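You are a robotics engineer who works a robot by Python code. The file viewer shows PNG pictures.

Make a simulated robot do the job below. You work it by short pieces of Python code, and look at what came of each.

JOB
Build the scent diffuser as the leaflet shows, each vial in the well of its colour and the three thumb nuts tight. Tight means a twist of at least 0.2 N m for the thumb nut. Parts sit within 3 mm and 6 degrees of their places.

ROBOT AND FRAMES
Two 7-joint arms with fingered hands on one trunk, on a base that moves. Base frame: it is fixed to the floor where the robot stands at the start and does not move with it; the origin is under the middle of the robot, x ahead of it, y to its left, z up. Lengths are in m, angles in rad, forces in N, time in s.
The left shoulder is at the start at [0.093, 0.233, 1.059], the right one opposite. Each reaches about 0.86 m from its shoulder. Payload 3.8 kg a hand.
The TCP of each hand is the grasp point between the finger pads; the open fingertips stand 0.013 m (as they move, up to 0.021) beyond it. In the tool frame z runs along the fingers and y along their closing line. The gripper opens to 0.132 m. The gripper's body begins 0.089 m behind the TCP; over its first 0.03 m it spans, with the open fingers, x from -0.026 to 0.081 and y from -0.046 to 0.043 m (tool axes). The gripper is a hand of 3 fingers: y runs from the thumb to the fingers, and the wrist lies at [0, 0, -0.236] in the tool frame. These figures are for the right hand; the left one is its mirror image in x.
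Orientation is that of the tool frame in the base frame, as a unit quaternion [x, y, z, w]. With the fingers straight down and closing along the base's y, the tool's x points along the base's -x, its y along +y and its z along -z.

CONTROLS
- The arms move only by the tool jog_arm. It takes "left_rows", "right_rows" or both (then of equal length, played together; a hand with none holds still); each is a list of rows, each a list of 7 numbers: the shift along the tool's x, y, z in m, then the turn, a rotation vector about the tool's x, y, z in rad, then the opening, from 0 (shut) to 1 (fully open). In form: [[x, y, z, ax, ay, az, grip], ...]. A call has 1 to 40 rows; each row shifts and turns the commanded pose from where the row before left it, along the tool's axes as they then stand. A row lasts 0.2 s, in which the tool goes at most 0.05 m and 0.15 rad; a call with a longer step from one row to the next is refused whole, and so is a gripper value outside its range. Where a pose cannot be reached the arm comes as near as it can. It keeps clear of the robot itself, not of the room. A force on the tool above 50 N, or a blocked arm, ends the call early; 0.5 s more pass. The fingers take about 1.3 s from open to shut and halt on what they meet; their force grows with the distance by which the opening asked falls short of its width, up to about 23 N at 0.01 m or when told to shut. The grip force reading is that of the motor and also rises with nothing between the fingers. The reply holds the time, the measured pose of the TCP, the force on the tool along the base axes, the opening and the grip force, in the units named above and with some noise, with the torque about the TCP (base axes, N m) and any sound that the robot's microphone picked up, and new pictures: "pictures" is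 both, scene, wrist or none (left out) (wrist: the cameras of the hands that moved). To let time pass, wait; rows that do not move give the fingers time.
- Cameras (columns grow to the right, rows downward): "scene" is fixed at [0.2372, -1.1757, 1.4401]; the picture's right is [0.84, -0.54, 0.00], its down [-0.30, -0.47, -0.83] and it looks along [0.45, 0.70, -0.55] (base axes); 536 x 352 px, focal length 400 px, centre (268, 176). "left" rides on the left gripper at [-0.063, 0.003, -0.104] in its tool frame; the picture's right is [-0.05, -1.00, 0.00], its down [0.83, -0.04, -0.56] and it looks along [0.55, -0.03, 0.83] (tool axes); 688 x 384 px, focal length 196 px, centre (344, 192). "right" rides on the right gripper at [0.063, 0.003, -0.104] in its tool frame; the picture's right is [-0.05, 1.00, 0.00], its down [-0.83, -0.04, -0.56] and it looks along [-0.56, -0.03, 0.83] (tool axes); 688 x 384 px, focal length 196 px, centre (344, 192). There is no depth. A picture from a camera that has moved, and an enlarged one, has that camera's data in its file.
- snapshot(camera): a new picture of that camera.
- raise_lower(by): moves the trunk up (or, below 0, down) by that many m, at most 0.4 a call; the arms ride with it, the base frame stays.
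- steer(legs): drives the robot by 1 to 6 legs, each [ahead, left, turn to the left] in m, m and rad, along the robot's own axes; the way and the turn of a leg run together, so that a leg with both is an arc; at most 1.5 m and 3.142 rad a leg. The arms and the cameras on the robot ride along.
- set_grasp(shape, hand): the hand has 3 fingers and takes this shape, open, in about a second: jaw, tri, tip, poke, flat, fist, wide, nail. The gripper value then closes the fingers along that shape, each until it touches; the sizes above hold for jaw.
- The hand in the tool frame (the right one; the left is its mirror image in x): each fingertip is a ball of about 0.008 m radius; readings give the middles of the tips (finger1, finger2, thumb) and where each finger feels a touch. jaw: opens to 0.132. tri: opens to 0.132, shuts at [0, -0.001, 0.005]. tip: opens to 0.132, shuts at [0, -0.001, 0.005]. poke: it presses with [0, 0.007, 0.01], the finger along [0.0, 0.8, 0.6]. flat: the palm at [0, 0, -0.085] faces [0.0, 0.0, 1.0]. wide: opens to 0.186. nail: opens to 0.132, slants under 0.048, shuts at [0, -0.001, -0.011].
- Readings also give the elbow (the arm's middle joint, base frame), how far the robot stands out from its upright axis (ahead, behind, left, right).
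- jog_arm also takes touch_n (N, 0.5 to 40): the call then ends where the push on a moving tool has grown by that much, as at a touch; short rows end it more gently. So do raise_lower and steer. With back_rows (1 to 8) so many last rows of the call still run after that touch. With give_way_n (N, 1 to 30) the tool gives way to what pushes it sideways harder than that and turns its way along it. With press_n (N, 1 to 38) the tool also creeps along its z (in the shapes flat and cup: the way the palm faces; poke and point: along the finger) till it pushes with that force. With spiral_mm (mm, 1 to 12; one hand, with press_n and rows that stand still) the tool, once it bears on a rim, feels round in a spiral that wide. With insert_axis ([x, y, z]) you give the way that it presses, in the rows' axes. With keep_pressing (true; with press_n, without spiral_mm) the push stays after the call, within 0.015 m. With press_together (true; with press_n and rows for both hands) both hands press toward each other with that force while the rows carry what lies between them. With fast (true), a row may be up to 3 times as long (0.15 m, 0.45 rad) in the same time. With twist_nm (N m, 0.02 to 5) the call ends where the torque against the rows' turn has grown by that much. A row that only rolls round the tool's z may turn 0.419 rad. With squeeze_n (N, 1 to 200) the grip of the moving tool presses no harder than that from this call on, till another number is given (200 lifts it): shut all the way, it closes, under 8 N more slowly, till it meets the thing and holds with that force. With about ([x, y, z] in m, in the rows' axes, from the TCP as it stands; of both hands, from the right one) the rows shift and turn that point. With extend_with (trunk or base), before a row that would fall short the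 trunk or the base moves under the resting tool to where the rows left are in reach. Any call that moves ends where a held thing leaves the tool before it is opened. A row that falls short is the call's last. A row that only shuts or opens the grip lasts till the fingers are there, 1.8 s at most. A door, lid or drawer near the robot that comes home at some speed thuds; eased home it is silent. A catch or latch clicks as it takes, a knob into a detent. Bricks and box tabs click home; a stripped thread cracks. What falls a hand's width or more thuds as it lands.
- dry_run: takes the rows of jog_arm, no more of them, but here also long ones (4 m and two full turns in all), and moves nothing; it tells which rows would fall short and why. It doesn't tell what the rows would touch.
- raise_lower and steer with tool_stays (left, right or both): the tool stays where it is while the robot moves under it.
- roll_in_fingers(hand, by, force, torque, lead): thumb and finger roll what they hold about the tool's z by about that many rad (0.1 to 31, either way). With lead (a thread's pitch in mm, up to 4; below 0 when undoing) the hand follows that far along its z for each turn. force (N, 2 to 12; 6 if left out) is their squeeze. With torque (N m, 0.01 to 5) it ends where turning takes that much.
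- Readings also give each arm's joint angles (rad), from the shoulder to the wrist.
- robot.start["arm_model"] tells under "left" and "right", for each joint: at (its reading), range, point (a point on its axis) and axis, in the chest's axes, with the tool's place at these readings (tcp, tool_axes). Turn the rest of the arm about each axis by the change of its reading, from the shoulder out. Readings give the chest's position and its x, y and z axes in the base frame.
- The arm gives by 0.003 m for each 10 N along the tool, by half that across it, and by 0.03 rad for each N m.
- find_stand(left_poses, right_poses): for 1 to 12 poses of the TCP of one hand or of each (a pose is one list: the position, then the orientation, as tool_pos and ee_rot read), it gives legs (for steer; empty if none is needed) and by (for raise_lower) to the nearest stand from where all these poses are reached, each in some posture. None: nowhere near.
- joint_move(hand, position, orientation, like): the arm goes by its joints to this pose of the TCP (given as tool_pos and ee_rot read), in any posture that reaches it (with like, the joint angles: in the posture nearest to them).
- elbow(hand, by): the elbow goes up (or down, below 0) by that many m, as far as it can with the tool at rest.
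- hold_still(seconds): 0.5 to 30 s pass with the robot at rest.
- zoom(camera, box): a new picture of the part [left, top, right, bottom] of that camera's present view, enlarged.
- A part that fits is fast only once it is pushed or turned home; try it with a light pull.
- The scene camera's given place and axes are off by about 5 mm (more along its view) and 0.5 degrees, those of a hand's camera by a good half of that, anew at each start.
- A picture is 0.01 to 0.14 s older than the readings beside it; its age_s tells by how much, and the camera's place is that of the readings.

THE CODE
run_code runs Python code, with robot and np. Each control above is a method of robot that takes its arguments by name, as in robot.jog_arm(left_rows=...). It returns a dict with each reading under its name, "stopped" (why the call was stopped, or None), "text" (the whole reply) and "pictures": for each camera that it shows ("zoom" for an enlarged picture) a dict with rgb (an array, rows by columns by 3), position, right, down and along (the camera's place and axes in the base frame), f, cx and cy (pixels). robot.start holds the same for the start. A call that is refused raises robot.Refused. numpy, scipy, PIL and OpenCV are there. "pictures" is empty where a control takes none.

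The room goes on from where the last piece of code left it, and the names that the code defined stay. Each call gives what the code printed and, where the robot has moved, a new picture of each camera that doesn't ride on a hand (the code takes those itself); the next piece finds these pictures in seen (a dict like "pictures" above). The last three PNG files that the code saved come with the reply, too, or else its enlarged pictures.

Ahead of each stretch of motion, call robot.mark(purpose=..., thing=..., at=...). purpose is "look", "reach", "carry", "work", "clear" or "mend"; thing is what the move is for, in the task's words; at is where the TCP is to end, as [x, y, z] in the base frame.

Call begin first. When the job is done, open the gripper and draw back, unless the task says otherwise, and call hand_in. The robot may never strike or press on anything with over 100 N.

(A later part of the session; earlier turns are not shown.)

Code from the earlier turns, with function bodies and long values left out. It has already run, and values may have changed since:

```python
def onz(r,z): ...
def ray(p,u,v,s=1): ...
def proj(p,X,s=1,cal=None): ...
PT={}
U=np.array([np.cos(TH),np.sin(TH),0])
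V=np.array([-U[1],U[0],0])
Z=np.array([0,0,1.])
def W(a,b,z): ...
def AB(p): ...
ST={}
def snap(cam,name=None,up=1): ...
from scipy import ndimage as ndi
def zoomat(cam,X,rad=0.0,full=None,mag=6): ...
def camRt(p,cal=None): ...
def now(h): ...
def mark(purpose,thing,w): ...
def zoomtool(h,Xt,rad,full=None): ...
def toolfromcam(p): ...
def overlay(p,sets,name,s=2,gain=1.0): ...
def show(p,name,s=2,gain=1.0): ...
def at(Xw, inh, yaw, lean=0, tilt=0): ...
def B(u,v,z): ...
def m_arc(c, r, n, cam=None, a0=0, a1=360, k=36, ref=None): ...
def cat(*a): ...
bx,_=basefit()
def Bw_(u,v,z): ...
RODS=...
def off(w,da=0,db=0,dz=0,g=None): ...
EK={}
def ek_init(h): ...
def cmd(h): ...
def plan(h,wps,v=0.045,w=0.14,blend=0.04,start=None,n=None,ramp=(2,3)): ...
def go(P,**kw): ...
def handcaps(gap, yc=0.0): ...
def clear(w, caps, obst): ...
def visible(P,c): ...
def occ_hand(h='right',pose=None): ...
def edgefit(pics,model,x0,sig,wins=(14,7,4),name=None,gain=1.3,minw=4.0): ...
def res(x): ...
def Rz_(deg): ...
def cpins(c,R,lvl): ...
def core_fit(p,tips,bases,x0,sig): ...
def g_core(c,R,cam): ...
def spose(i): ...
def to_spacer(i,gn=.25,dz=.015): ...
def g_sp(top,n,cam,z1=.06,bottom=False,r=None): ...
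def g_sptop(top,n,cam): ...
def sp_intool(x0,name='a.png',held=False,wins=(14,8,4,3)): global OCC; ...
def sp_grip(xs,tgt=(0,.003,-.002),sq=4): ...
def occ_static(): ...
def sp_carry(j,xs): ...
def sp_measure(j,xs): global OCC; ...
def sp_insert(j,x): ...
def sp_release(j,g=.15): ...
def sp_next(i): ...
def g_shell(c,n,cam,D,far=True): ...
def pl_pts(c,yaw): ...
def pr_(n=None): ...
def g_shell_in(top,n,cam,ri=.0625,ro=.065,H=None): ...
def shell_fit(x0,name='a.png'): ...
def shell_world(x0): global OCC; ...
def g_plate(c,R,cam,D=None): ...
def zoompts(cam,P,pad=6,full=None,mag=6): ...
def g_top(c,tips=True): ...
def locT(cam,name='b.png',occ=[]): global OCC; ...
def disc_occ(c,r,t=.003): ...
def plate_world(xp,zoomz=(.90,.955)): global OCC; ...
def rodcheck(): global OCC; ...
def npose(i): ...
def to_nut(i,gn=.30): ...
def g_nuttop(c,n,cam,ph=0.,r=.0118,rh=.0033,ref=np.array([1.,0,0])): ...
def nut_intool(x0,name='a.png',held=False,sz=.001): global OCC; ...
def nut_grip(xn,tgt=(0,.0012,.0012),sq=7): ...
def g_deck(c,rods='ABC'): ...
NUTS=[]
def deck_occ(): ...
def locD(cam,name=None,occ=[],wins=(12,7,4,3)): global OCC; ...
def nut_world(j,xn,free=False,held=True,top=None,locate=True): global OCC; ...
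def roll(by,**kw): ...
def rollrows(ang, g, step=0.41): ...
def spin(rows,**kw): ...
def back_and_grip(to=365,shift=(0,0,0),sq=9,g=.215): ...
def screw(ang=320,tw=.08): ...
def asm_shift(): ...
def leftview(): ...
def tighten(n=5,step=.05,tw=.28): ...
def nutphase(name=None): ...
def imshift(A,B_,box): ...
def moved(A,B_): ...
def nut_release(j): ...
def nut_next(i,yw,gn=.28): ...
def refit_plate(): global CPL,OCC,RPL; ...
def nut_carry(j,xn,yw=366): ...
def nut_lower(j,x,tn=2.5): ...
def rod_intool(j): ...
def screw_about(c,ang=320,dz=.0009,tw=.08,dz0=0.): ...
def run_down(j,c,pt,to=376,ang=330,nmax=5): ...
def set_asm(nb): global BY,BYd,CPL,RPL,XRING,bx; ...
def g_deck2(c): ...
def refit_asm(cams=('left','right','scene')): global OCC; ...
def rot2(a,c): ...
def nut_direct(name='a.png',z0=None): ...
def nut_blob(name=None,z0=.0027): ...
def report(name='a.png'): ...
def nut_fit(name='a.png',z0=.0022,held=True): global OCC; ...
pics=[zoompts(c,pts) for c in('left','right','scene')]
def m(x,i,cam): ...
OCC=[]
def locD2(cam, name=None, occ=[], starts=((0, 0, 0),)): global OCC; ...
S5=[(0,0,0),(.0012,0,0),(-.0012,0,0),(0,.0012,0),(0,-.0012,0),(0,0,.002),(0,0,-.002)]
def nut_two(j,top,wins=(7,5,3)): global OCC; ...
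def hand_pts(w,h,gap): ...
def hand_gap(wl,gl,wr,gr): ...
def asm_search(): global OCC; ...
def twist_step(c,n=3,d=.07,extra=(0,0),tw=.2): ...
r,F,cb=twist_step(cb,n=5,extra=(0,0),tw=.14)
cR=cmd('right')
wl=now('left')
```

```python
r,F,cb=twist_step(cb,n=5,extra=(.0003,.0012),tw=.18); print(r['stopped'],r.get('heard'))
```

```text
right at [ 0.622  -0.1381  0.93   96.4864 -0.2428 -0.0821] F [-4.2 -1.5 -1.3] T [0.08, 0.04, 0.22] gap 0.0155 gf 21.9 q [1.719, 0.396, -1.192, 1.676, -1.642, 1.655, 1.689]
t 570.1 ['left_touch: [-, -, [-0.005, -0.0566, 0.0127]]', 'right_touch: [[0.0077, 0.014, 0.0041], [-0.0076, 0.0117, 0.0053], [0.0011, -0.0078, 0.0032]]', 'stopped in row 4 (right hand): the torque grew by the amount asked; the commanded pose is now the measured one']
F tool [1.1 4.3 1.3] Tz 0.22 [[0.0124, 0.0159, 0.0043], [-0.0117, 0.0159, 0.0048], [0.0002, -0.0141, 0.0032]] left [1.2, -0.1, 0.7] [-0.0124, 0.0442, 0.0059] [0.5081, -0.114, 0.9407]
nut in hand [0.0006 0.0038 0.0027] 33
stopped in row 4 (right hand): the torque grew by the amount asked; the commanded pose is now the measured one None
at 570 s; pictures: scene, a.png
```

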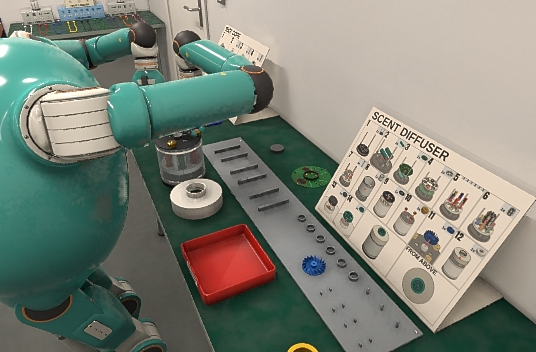

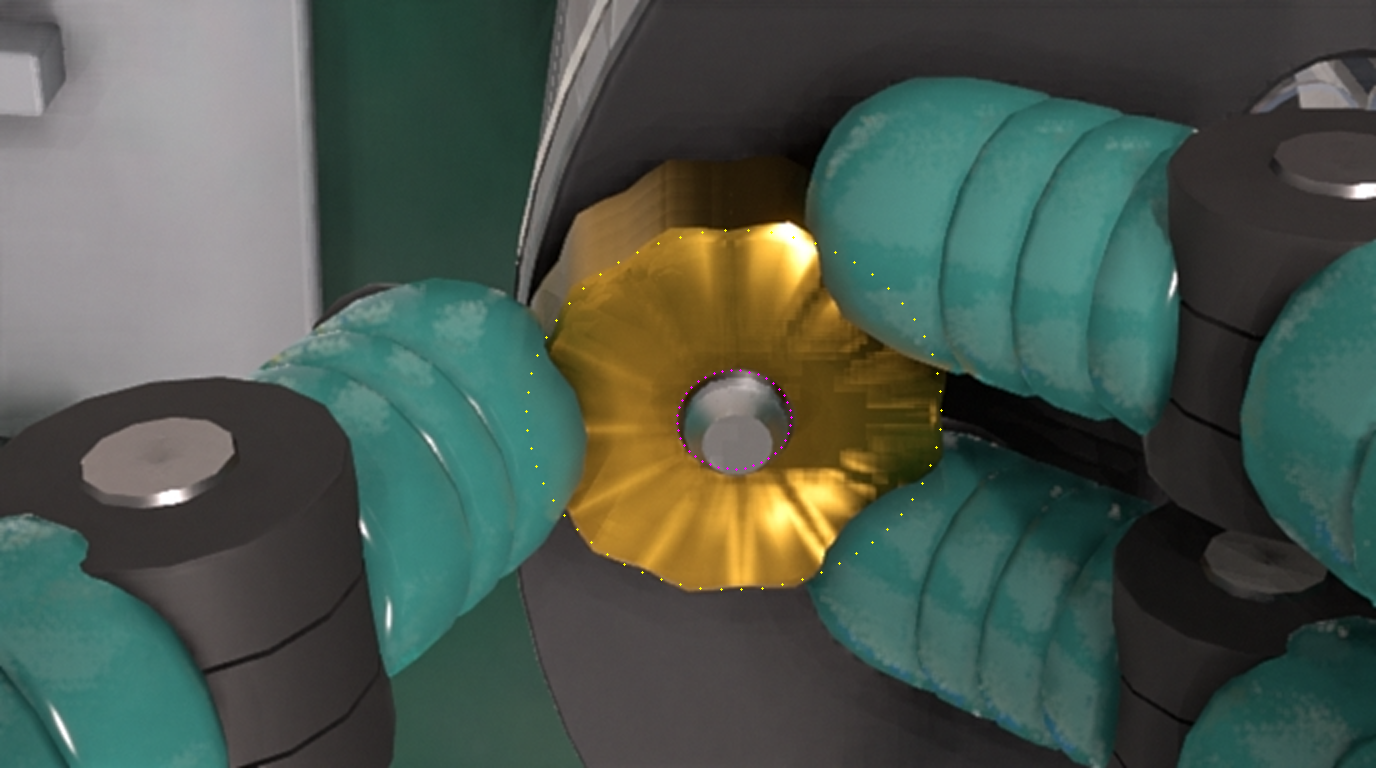

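```python
ek_init('left'); ek_init('right')
c0=cmd('right'); w0=np.r_[c0,0]; mark('clear','thumb nut',(c0[0],c0[1],.955)); l0=np.r_[cmd('left'),.4]
PRr=np.array([w0,off(w0,0,0,0,.23),off(w0,0,0,0,.24)]+[off(w0,0,0,d,gg) for d,gg in((.008,.24),(.022,.26))])
PLl=np.array([l0,l0,l0,off(l0,0,0,.006),off(l0,-.001,.003,.018)])
r=go({'right':PRr,'left':PLl},squeeze_n=9); NUTS.append('C'); CUR=None
print(PT['imp'],PT['neck'],PT['pad'],[k for k in PT])
show(zoomat('scene',W(.717,-.62,.79),.06),'a.png'); show(zoomat('scene',W(.562,-.272,.81),.08),'b.png')
p=robot.zoom(camera='scene',box=[320,180,470,320])['pictures']['zoom']; show(p,'c.png')
```

```text
right at [ 0.6211 -0.1386  0.9506 96.1623 -0.1619 -0.1623] F [-0.4 -0.8  0.5] T [-0.03, -0.02, -0.02] gap 0.0339 gf 0.1 q [1.752, 0.401, -1.166, 1.676, -1.609, 1.682, 1.702]
left at [ 0.5153 -0.0578  0.9581 65.1655  0.9911 15.4994] F [ 0.5  0.9 -0.5] T [-0.04, -0.02, -0.01] gap 0.0746 gf 0.1 q [1.014, 1.161, -0.49, 2.374, -1.374, 1.719, 0.752]
t 572.2 []
[ 0.6479 -0.692   0.7962] [ 0.5303 -0.3295  0.8318] [ 0.8732 -0.2046  0.7907] ['colA', 'colB', 'colC', 'mA', 'mB', 'mC', 'neck', 'pA', 'pB', 'pC', 'pad', 'rA', 'rB', 'rC', 'rodA', 'rodB', 'rodC', 's3', 's4', 'screw1', 'screw2', 'shaft', 'w_b', 'w_g', 'w_o', 'w_p', 'w_r', 'w_y', 'n1', 'n2', 'n3', 'sp2', 'sp3', 'v_o', 'v_r', 'v_y', 'b1m', 'b1p', 'b2m', 'b2p', 'h1m', 'h1p', 'h2m', 'h2p', 'imp', 'screw3', 'sp1']
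at 572 s; pictures: scene, a.png, b.png, c.png
```

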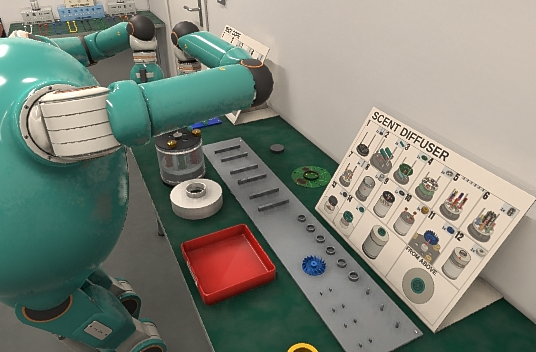

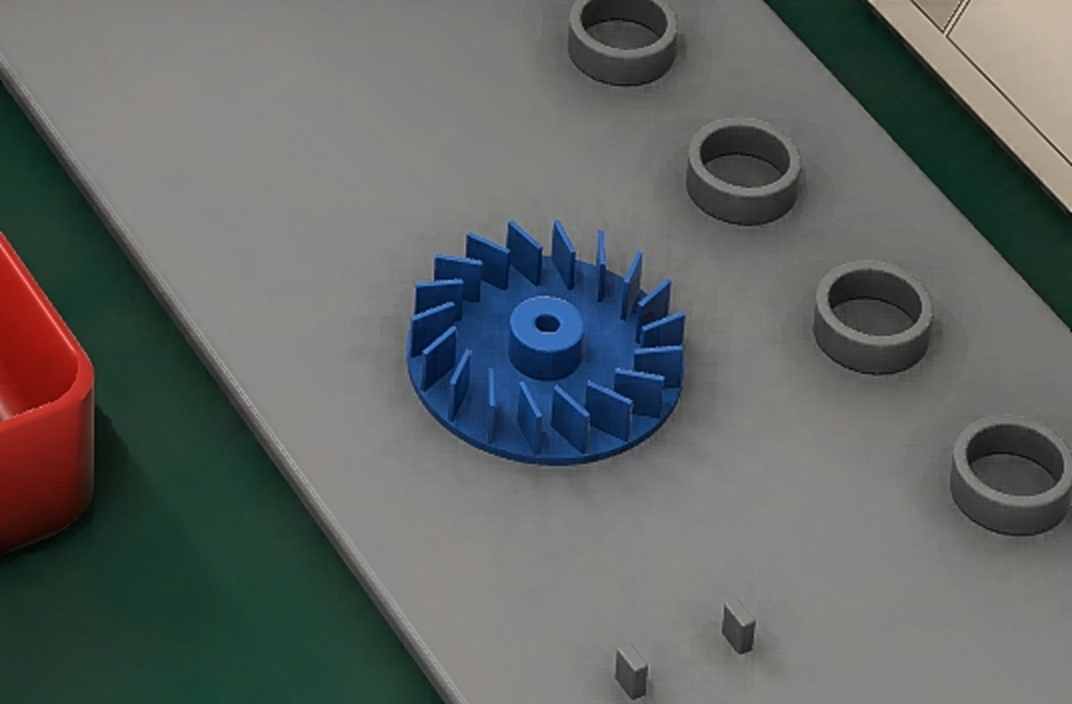

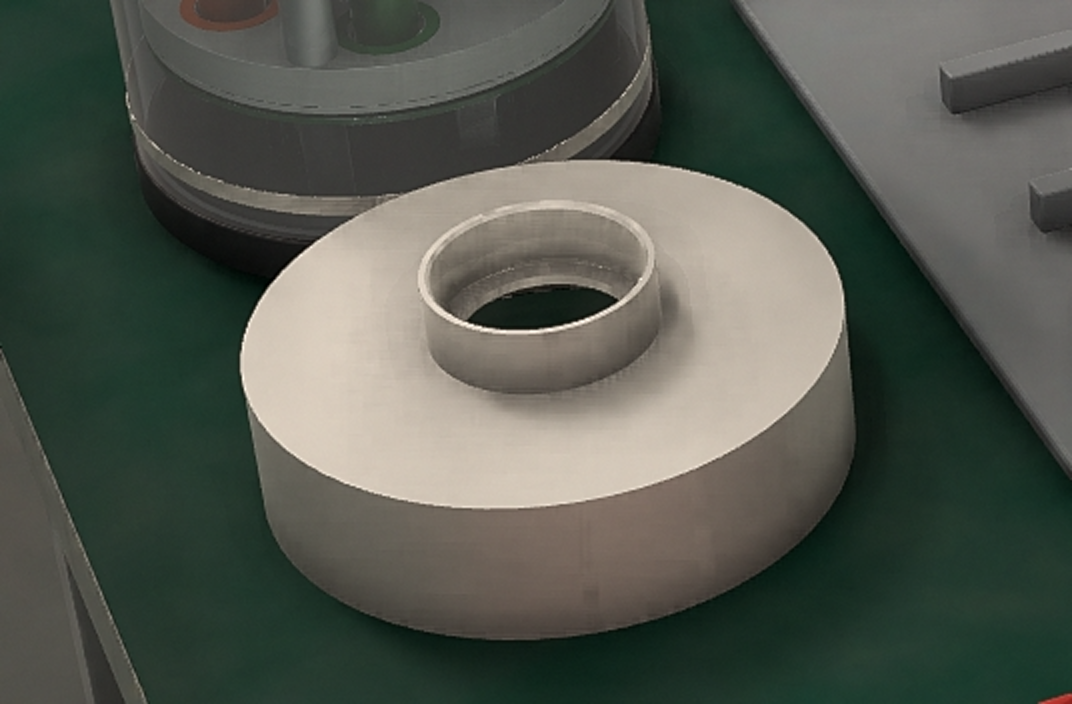

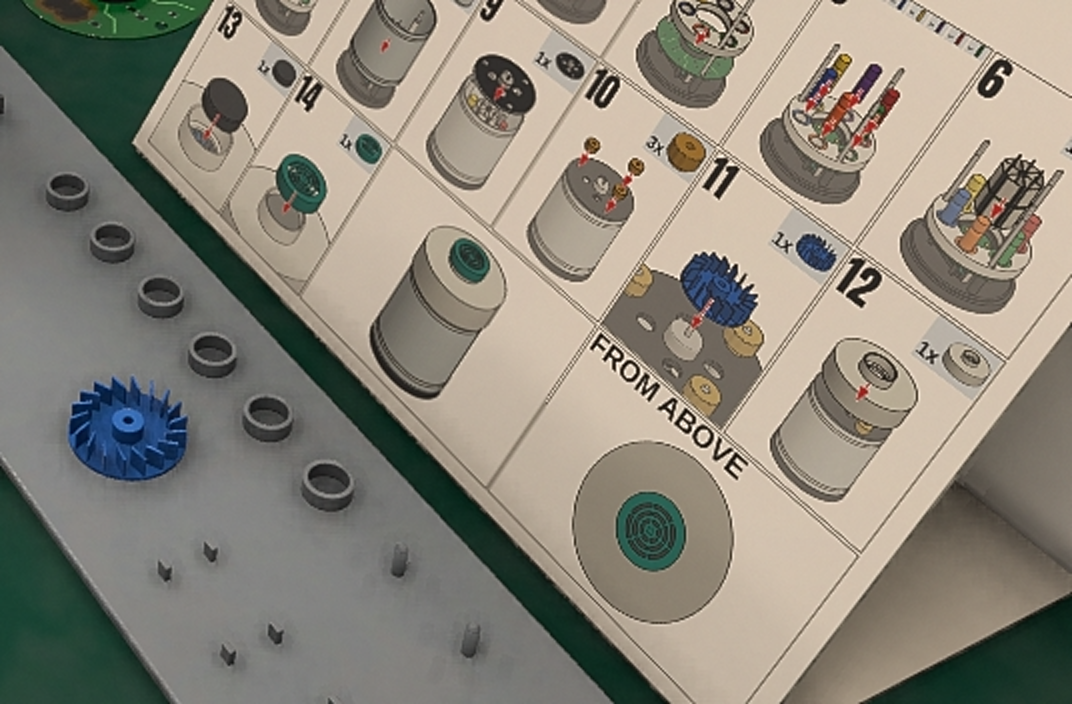

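```python
asm_search()
def lobephase(p,c,yaw):
    im=np.asarray(p['rgb']).astype(float).sum(2); an=np.radians(np.arange(0,360,1.)); best=None
    for dx in np.arange(-.003,.0031,.0003):
        for dy in np.arange(-.003,.0031,.0003):
            cc=c+np.array([dx,dy,0]); S=0
            for rr in(.007,.0085,.010):
                Q=cc+rr*(np.outer(np.cos(an+yaw),U)+np.outer(np.sin(an+yaw),V)); uv=proj(p,Q); s=ndi.map_coordinates(im,[uv[:,1],uv[:,0]],order=1,mode='nearest')
                s=ndi.gaussian_filter1d(s,.8,mode='wrap')-ndi.gaussian_filter1d(s,3,mode='wrap'); S=S+np.minimum(s**2,100)
            f=(S*np.exp(-12j*an)).sum()
            if best is None or abs(f)>best[0]: best=(abs(f)/1,(-np.degrees(np.angle(f))/12)%30,abs(f)/S.sum(),dx,dy)
    return np.round(best[1:],4)
bo=np.array([.5464,-.1083,-.1848])
def nutat(b,k): return W(*(b[:2]+rot2(b[2],RODS[k])),.9274)
for k in 'AB':
    print(k,'then',[lobephase(p,nutat(bo,k),bo[2]) for p in pics[:2]])
    print(k,'now ',[lobephase(zoomat(c,nutat(bx,k),.02),nutat(bx,k),bx[2]) for c in('left','right')])
```

```text
[ 0.0006  0.0007 -0.017 ] (0.63, 0.46, [338, 223, 334])
moved [0.09 0.26] 0.05 [ 0.2 -0.1 -1.  -1.5 -0.1  0.   0.2  0.   0.1] (0.64, 0.47, [267, 187, 262])
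[ 0.5659 -0.1276 -0.2176]
A then [array([ 5.8765,  0.2587, -0.0015, -0.0027]), array([ 5.7065,  0.2192, -0.0009, -0.0009])]
A now  [array([ 6.1438,  0.2646, -0.    ,  0.0006]), array([6.501 , 0.1766, 0.0021, 0.0006])]
B then [array([ 9.4055,  0.1879, -0.0024, -0.003 ]), array([14.537 ,  0.2093, -0.0018, -0.0024])]
B now  [array([10.3704,  0.2278,  0.0003,  0.0012]), array([10.2731,  0.1812, -0.003 , -0.0003])]
at 572 s; pictures: a.png, b.png, c.png
```

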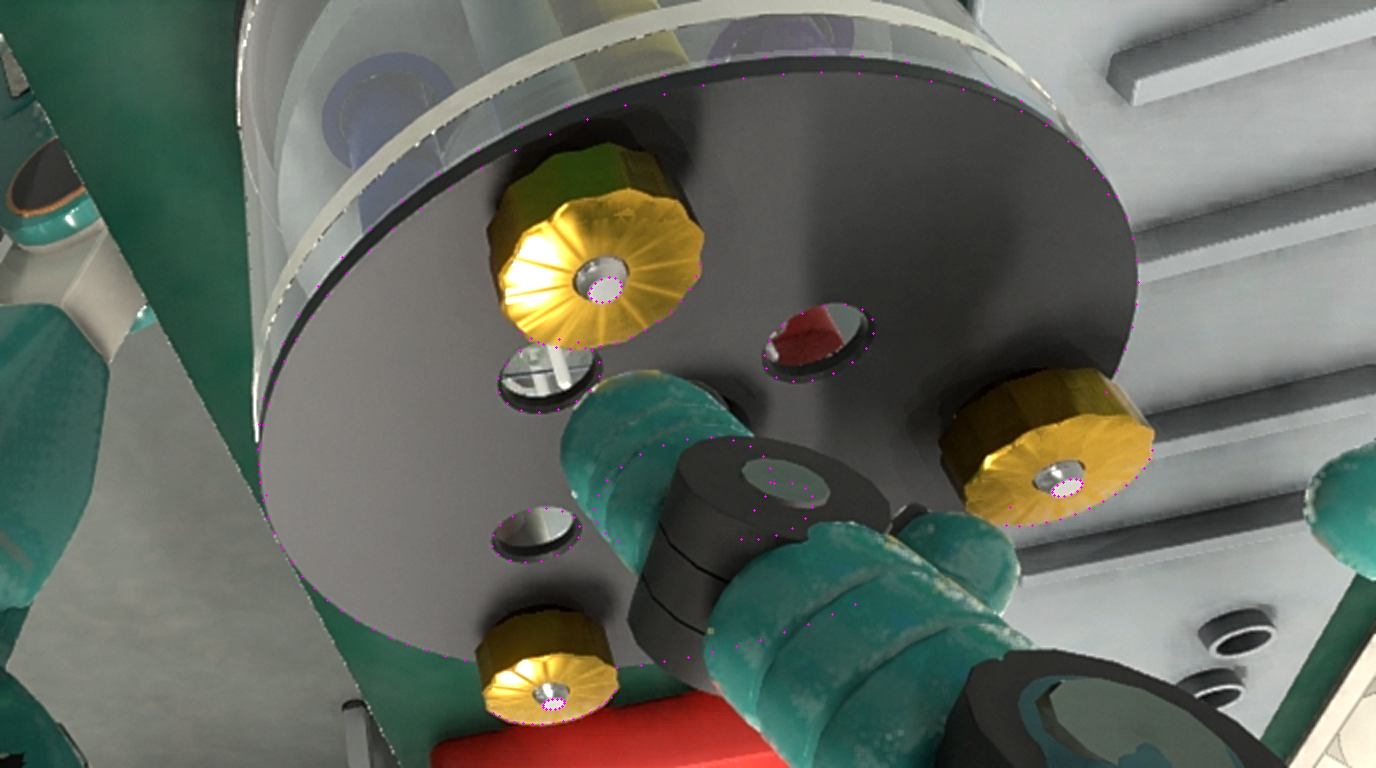

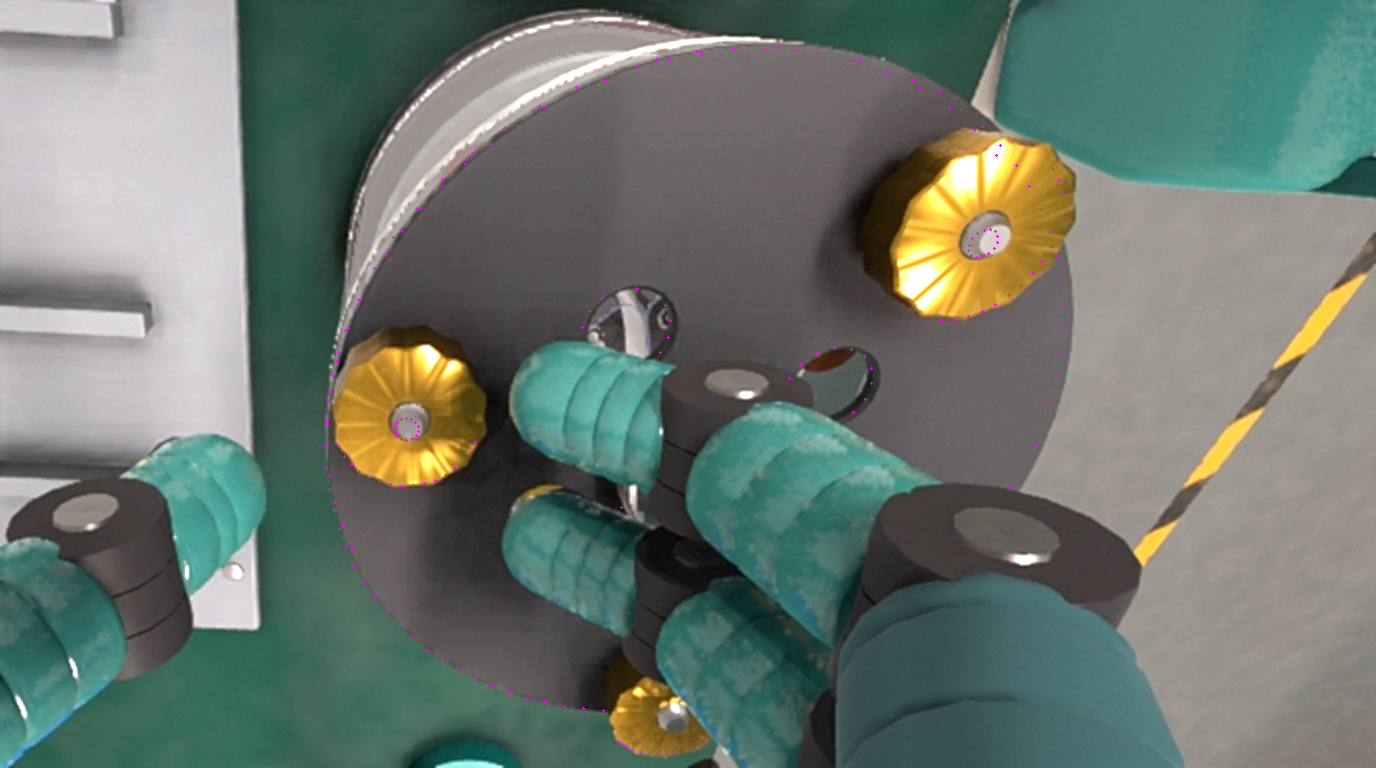

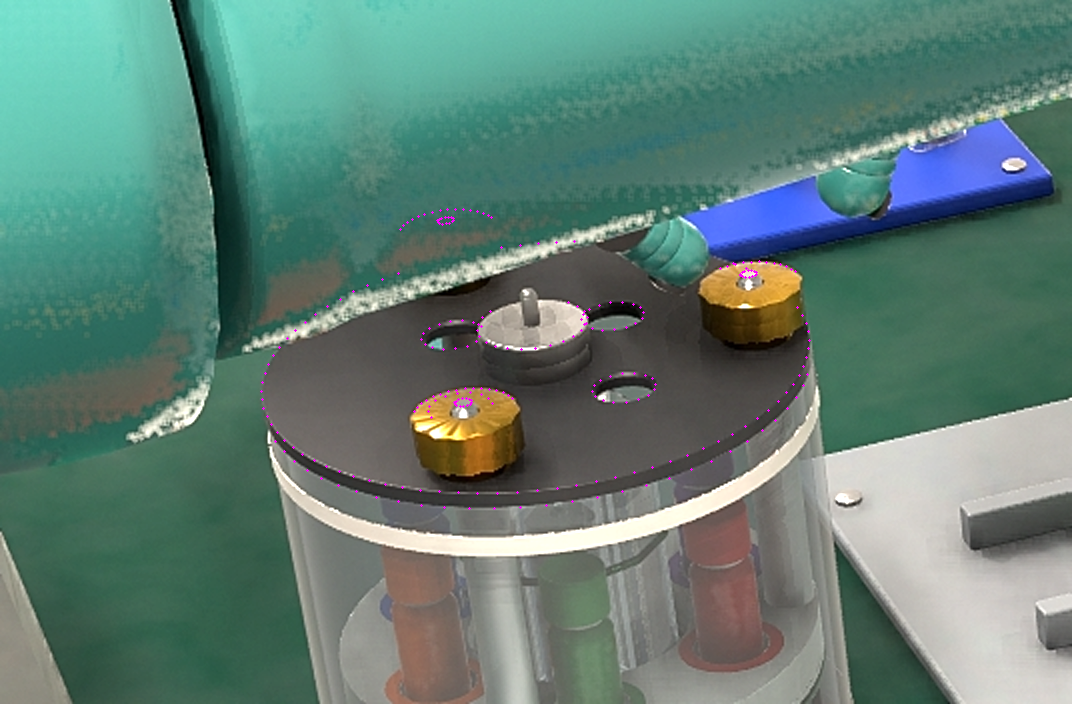

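```python
p=zoomat('scene',W(.717,-.62,.79),.04)
def m(x,i,cam):
    c=np.array([x[0],x[1],0])
    return cat(m_arc(c+Z*.786,x[2],Z,cam,-70,70,k=40),m_arc(c+Z*x[3],x[4],Z,cam,k=30),m_arc(c+Z*x[3],x[5],Z,cam,k=16))
x,sd,q=edgefit([p],m,[*PT['imp'][:2],.026,.7962,.0068,.0023],[.002,.002,.001,.001,.0005,.0003],wins=(12,7,4,3),name=['a.png'],minw=1.2); print(AB(np.r_[x[:2],0]),x[2:],sd,q)
IM=dict(R=x[2],H=x[3]-.786,rhub=x[4],rb=x[5]); cI=AB(np.r_[x[:2],.786])
def caps_n(gap):
    yf=gap/2+.008; yt=gap/2+.009; C=handcaps(gap)
    for sx,y in((.012,yf+.003),(-.012,yf+.003),(0,-yt-.003)): C.append((np.array([sx-.004,y,.0118]),np.array([sx+.004,y,.0118]),.0028))
    return C
nob=[(*B(*RODS[k],0)[:2],.9275,.012) for k in 'ABC']+[(*B(*RODS[k],0)[:2],.930,.003) for k in 'ABC']
print([(yw,round(clear([bx[0],bx[1],.938,yw,0,0],caps_n(.049),nob)*1000,1),round(clear([bx[0],bx[1],.938,yw,0,0],caps_n(.058),nob)*1000,1)) for yw in range(30,290,6)])
rob=[(.780,b_,.794,.011) for b_ in np.arange(-.4395,-.7,-.04)]
print([(yw,round(clear([cI[0],cI[1],.8012,yw,0,0],caps_n(.064),rob)*1000,1)) for yw in range(60,270,15)])
```

```text
[ 0.7168 -0.6204  0.    ] [0.026  0.796  0.007  0.0023] [0.0003 0.0003 0.0003 0.0004 0.0001 0.0001] (0.95, 0.03, [86])
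[(30, np.float64(-1.7), np.float64(-2.8)), (36, np.float64(-1.3), np.float64(-2.8)), (42, np.float64(0.5), np.float64(-1.1)), (48, np.float64(3.4), np.float64(2.8)), (54, np.float64(5.2), np.float64(3.2)), (60, np.float64(2.7), np.float64(-0.3)), (66, np.float64(1.0), np.float64(-2.8)), (72, np.float64(0.0), np.float64(-2.8)), (78, np.float64(-0.3), np.float64(-2.8)), (84, np.float64(0.1), np.float64(-2.8)), (90, np.float64(1.2), np.float64(-2.6)), (96, np.float64(3.1), np.float64(0.2)), (102, np.float64(5.6), np.float64(3.7)), (108, np.float64(2.9), np.float64(2.3)), (114, np.float64(0.1), np.float64(-1.6)), (120, np.float64(-1.5), np.float64(-2.8)), (126, np.float64(-1.6), np.float64(-2.8)), (132, np.float64(-0.6), np.float64(-2.9)), (138, np.float64(0.5), np.float64(-2.8)), (144, np.float64(2.3), np.float64(-2.0)), (150, np.float64(2.6), np.float64(-1.5)), (156, np.float64(0.7), np.float64(-2.8)), (162, np.float64(-0.4), np.float64(-2.8)), (168, np.float64(-1.4), np.float64(-2.9)), (174, np.float64(-1.6), np.float64(-2.8)), (180, np.float64(-0.2), np.float64(-2.8)), (186, np.float64(-0.3), np.float64(-2.8)), (192, np.float64(-0.1), np.float64(-2.8)), (198, np.float64(0.8), np.float64(-2.8)), (204, np.float64(2.3), np.float64(-0.9)), (210, np.float64(4.7), np.float64(2.6)), (216, np.float64(4.0), np.float64(3.4)), (222, np.float64(1.0), np.float64(-0.4)), (228, np.float64(-1.1), np.float64(-2.8)), (234, np.float64(-1.7), np.float64(-2.8)), (240, np.float64(-0.7), np.float64(-2.9)), (246, np.float64(0.0), np.float64(-2.8)), (252, np.float64(1.6), np.float64(-2.7)), (258, np.float64(3.4), np.float64(-0.6)), (264, np.float64(1.3), np.float64(-2.8)), (270, np.float64(-0.1), np.float64(-2.8)), (276, np.float64(-1.0), np.float64(-2.9)), (282, np.float64(-1.7), np.float64(-2.8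)), (288, np.float64(-0.9), np.float64(-2.8))]
[(60, np.float64(7.3)), (75, np.float64(4.7)), (90, np.float64(8.9)), (105, np.float64(5.3)), (120, np.float64(7.2)), (135, np.float64(14.8)), (150, np.float64(24.8)), (165, np.float64(35.4)), (180, np.float64(34.9)), (195, np.float64(25.0)), (210, np.float64(14.8)), (225, np.float64(6.8)), (240, np.float64(4.5)), (255, np.float64(7.6))]
at 572 s; pictures: a.png
```

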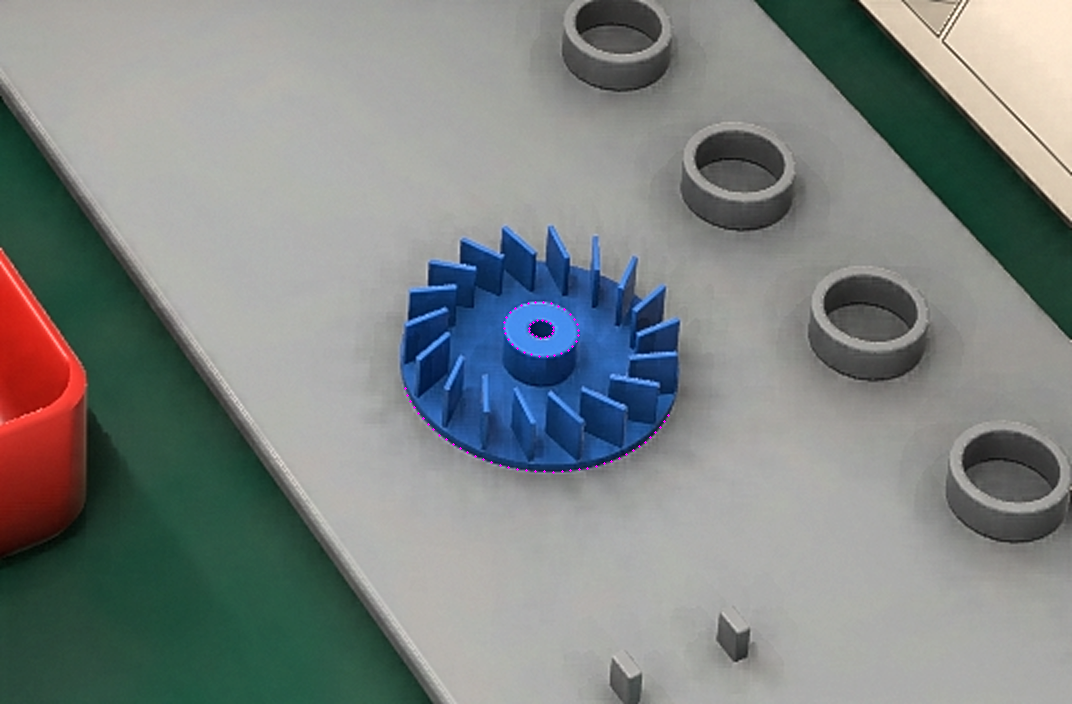

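```python
gi=.5; nxt=np.array([cI[0],cI[1],.8012,135,0,0]); mark('reach','impeller',nxt); c1=cmd('right'); y0=c1[3]
PRr=plan('right',[(c1[0]+.01,c1[1]-.012,.975,y0+2,0,0,.3),(.70,-.29,.97,y0+.5*(135-y0),0,0,.42),(nxt[0]+.002,nxt[1]+.035,.895,134,0,0,gi),off(nxt,dz=.05,g=gi),off(nxt,dz=.018,g=gi)],blend=[.015,.09,.04,.02],ramp=(2,4))
l0=cmd('left'); WIT=np.array([.712,-.004,.954,40,0,14,.6])
PLl=plan('left',[(l0[0]+.02,l0[1]+.035,.972,62,0,14,.45),WIT],blend=[.03],n=len(PRr)-1)
print(len(PRr),min(round(hand_gap(a,a[6]*.186,b,b[6]*.132)*1000) for a,b in zip(PLl,PRr)))
r=go({'right':PRr,'left':PLl})
pr=zoomtool('right',[0,0,.022],.045); show(pr,'a.png'); snap('left','b.png');
```

```text
17 35
right at [  0.7146  -0.6209   0.8177 135.0734   0.1527   0.0542] F [-0.6  0.   0.3] T [-0.01, 0.02, 0.0] gap 0.0651 gf 0.1 q [0.962, 1.609, -1.052, 1.934, -1.634, 1.173, 0.002]
left at [ 0.7109 -0.0047  0.9538 39.9839 -0.0064 14.1738] F [-0.5  1.3  1.1] T [0.01, 0.0, 0.01] gap 0.112 gf 0.1 q [1.475, 0.955, -0.941, 1.47, -1.443, 1.792, -0.209]
t 575.8 []
at 576 s; pictures: scene, a.png, b.png
```

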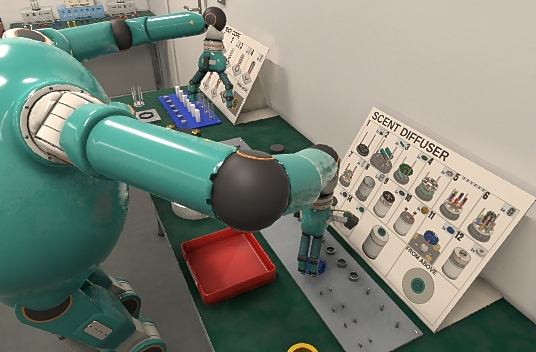

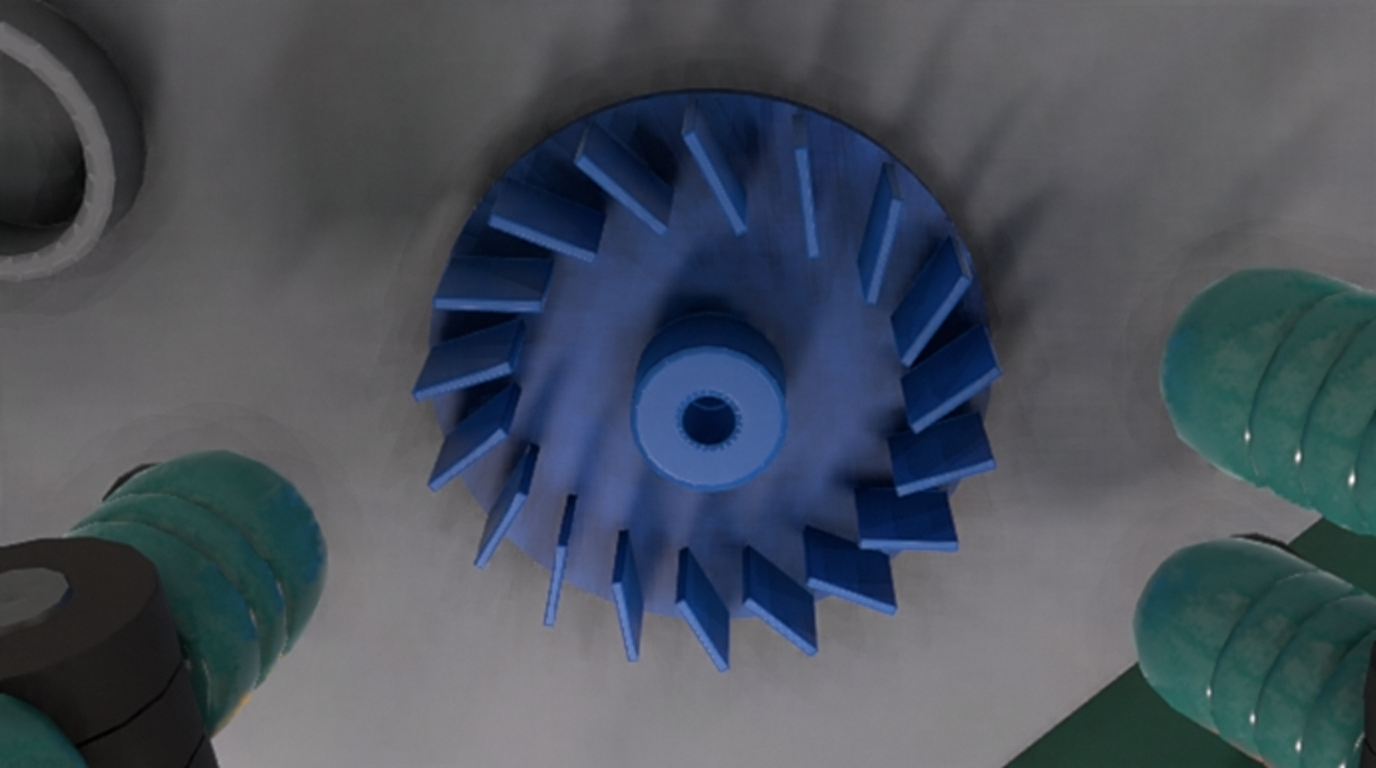

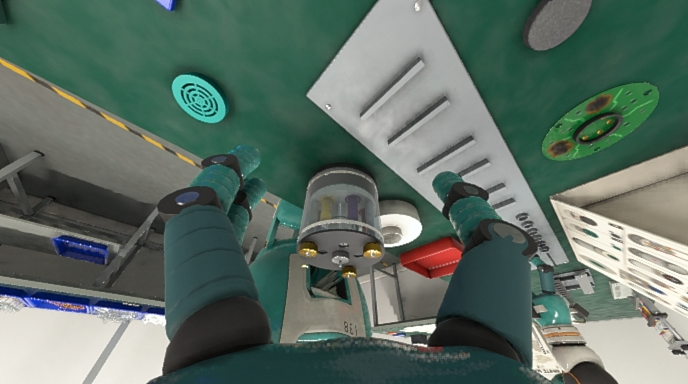

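```python
def g_imp(c,n,cam,full=True):
    # c: middle of the impeller's underside; n: up
    return cat(m_arc(c,IM['R'],n,cam,-62,62,k=50),m_arc(c+n*IM['H'],.007,n,cam,k=40,),m_arc(c+n*IM['H'],.0023,n,cam,k=16))
def imp_intool(x0,name='a.png',held=False,wins=(14,9,6,4,3)):
    global OCC
    pr=zoomtool('right',np.array(x0[:3])-[0,0,.008],.04); cam=camRt(pr)[1]; OCC=occ_hand(pose=(np.zeros(3),np.eye(3))); best=None
    def m(x,i,cam):
        n=np.array([x[3],x[4],-1.]); n/=np.linalg.norm(n); return g_imp(x[:3],n,cam)
    for d in((0,0),(.0015,0),(-.0015,0),(0,.0015),(0,-.0015)):
        o=edgefit([pr],m,[x0[0]+d[0],x0[1]+d[1],x0[2],0,0],[.002,.002,.002]+[.03 if held else .005]*2,wins=wins,minw=1.0)
        if best is None or o[2][0]>best[2][0]: best=o
    x,sd,q=best
    if name: Pm=m(x,0,cam)[0]; overlay(pr,[Pm[visible(Pm,cam)]],name)
    OCC=[]; print('impeller foot in tool',x[:3],np.degrees(x[3:5]).round(2),(sd*1000).round(2),q); return x
pt,Rt=EK['right'][:2]; x0=(W(cI[0],cI[1],.786)-pt)@Rt; print(x0)
xi=imp_intool(x0)
# height of the blades: their outer top corners on a circle
pr=zoomtool('right',[0,0,.022],.045)
for u,v in((414,397),(431,490),(476,566),(549,626),(633,660),(726,670),(815,653),(895,611),(957,548),(995,467),(1000,374),(968,279),(436,303)):
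    o,d=ray(pr,u/2,v/2); 
    print([round(np.hypot(*(onz(ray(pr,u/2,v/2),xi[2]-h)[:2]-xi[:2]))*1000,1) for h in(.009,.010,.011,.012,.013)],end=' ')
```

```text
[ 0.0008 -0.0009  0.0323]
impeller foot in tool [ 0.0015 -0.0024  0.0336] [0.05 0.01] [0.11 0.06 0.31 4.79 4.73] (0.7, 0.49, [106])
[np.float64(26.2), np.float64(26.0), np.float64(25.8), np.float64(25.6), np.float64(25.5)] [np.float64(26.8), np.float64(26.4), np.float64(26.1), np.float64(25.7), np.float64(25.4)] [np.float64(27.3), np.float64(26.8), np.float64(26.3), np.float64(25.8), np.float64(25.3)] [np.float64(27.6), np.float64(27.0), np.float64(26.3), np.float64(25.7), np.float64(25.1)] [np.float64(27.7), np.float64(27.0), np.float64(26.4), np.float64(25.7), np.float64(25.0)] [np.float64(27.8), np.float64(27.2), np.float64(26.5), np.float64(25.8), np.float64(25.1)] [np.float64(27.7), np.float64(27.1), np.float64(26.4), np.float64(25.8), np.float64(25.1)] [np.float64(27.5), np.float64(26.9), np.float64(26.3), np.float64(25.8), np.float64(25.2)] [np.float64(27.1), np.float64(26.7), np.float64(26.3), np.float64(25.8), np.float64(25.4)] [np.float64(26.7), np.float64(26.4), np.float64(26.1), np.float64(25.9), np.float64(25.6)] [np.float64(26.1), np.float64(26.0), np.float64(25.9), np.float64(25.8), np.float64(25.7)] [np.float64(25.6), np.float64(25.6), np.float64(25.7), np.float64(25.8), np.float64(25.8)] [np.float64(25.5), np.float64(25.5), np.float64(25.4), np.float64(25.4), np.float64(25.4)]
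at 576 s; pictures: a.png
```

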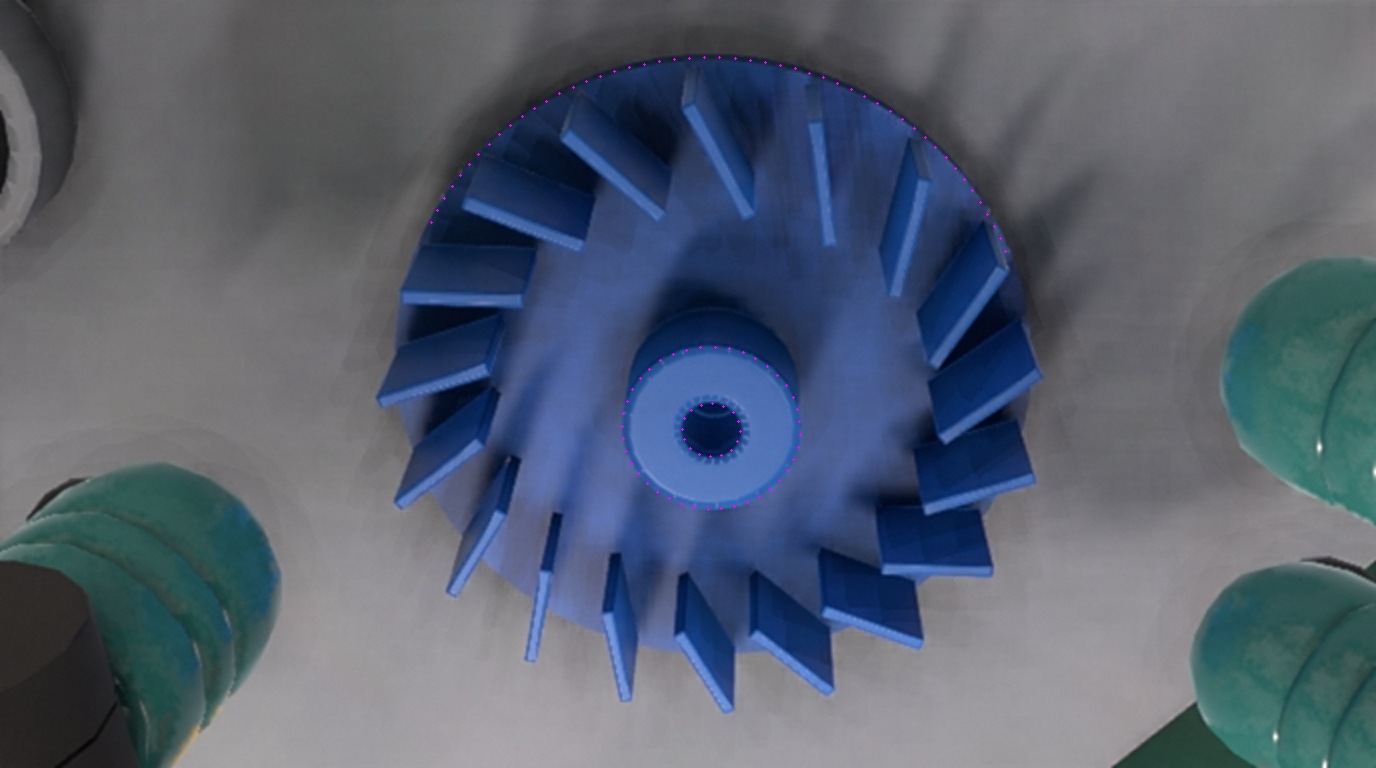

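```python
w0=np.r_[cmd('right'),gi]; d=AB(EK['right'][1]@(np.array([.0017,-.0024,.033])-[0,.0008,.0152])); w1=off(w0,*d)
r=go({'right':np.array([w0,off(w0,d[0]*.7,d[1]*.7,d[2]*.35,.49),off(w0,d[0],d[1],d[2]*.8,.47),off(w1,g=.44),off(w1,g=0),off(w1,g=0),off(w1,g=0)])},squeeze_n=8); print(ST['right_fingertips'])
xi=imp_intool([0,.0008,.0152],held=True)
```

```text
right at [  0.7183  -0.6199   0.8011 135.0736   0.202    0.1576] F [ 0.4 -0.6  1.2] T [0.02, -0.01, 0.02] gap 0.0441 gf 8.4 q [0.988, 1.583, -1.112, 1.908, -1.655, 1.138, 0.005]
t 578.1 ['left_mean force: [-0.27, 0.11, -0.04]', 'right_mean force: [0.13, -0.1, 0.22]', 'right_touch: [[0.009, 0.0255, 0.0049], [-0.0079, 0.0247, 0.0058], [-0.0002, -0.0245, 0.0034]]']
[[0.0121, 0.0295, 0.005], [-0.0122, 0.0302, 0.0058], [0.0003, -0.0308, 0.0041]]
impeller foot in tool [-0.0001  0.0009  0.0158] [0.44 0.48] [ 0.13  0.12  0.29 12.85 12.76] (0.65, 0.33, [104])
at 578 s; pictures: scene, a.png
```

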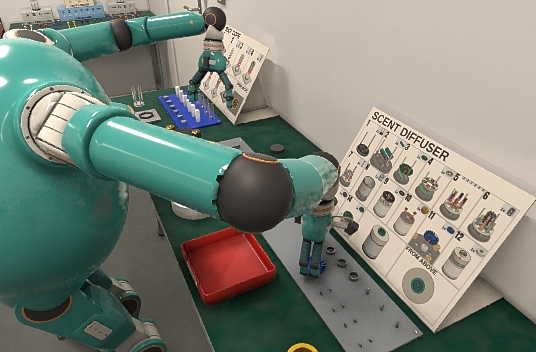

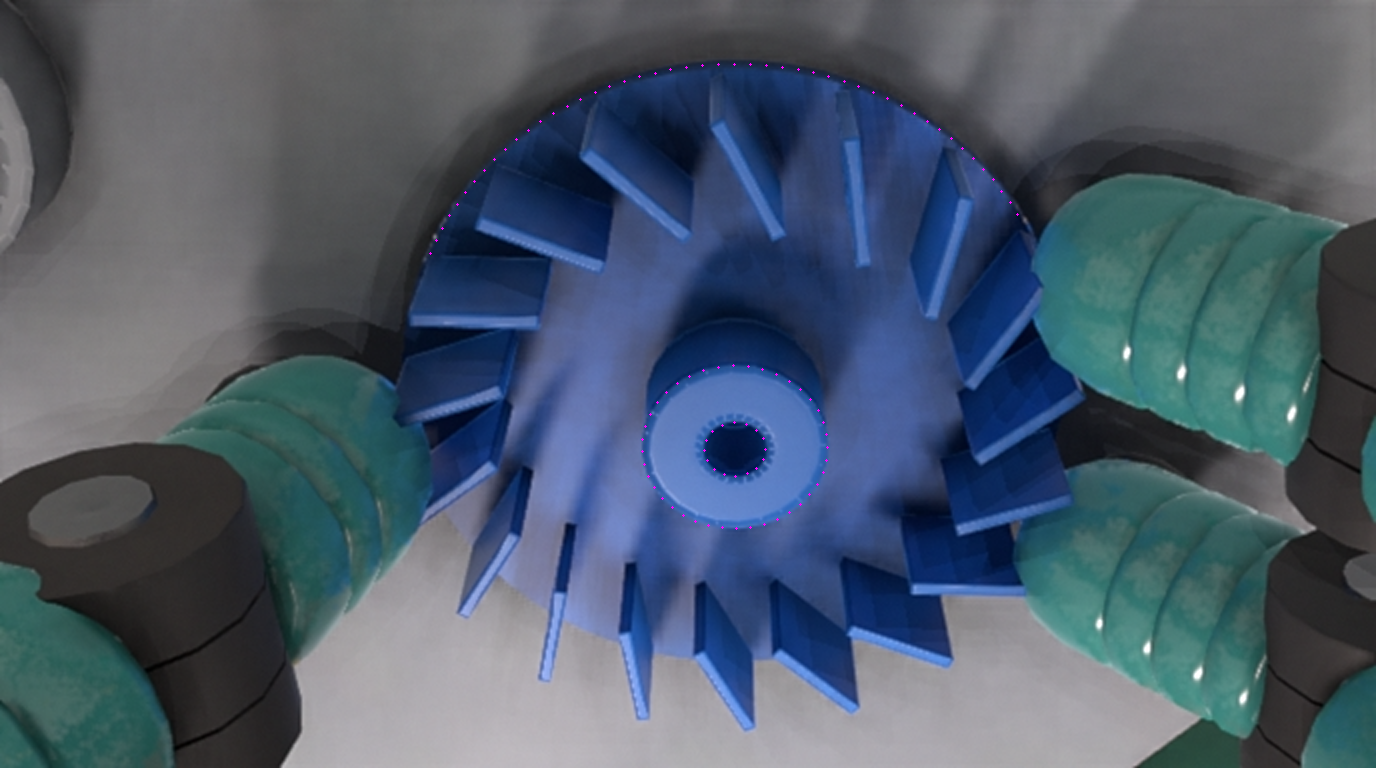

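```python
hv=at((bx[0],bx[1],.940),xi[:3],103); mark('carry','impeller',(hv[0],hv[1],.940)); c1=cmd('right'); y0=c1[3]
P=plan('right',[(c1[0],c1[1],c1[2]+.09,y0-2,0,0),(.70,-.33,.98,y0+.55*(103-y0),0,0),(hv[0]+.004,hv[1]-.008,.985,104,0,0),hv],blend=[.05,.09,.02],ramp=(3,4)); print(len(P))
print([round(p_[2],3) for p_ in P if np.hypot(p_[0]-bx[0],p_[1]-bx[1])<.13])
r=go({'right':P})
xi=imp_intool(xi,held=True,name='c.png',wins=(7,5,3))
ime=[(W(bx[0],bx[1],.944),W(bx[0],bx[1],.948),.026)]
pl=locD2('left','a.png',ime,S5); prr=locD2('right','b.png',ime,S5)
pt,Rt=toolfromcam(prr); print(AB(pt+Rt@xi[:3]-Bw_(0,0,.933)))
```

```text
19
[np.float64(0.983), np.float64(0.984), np.float64(0.984), np.float64(0.979), np.float64(0.964), np.float64(0.956)]
right at [  0.5669  -0.1247   0.9572 103.1325   0.1617   0.0101] F [0.3 0.2 0.7] T [0.01, 0.01, -0.01] gap 0.0436 gf 7.9 q [1.791, 0.34, -1.178, 1.768, -1.587, 1.676, 1.744]
t 582.1 ['right_touch: [[0.0087, 0.0252, 0.0055], [-0.0078, 0.0255, 0.0058], [0.0001, -0.0246, 0.0042]]']
impeller foot in tool [0.0005 0.0006 0.0156] [-0.95  0.59] [ 0.13  0.13  0.48 19.2  14.35] (0.74, 0.28, [105])
view left [-0.41  0.14  0.06  2.06  2.57 -0.67] [0.45 0.3  0.33 1.16 1.4  1.07] (0.74, 0.43, [214])
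view right [-0.94 -0.57 -0.29 -0.39 -0.85 -0.93] [0.29 0.26 0.14 1.62 1.74 1.48] (0.77, 0.29, [201])
[0.0011 0.0019 0.0084]
at 582 s; pictures: scene, c.png, a.png, b.png
```

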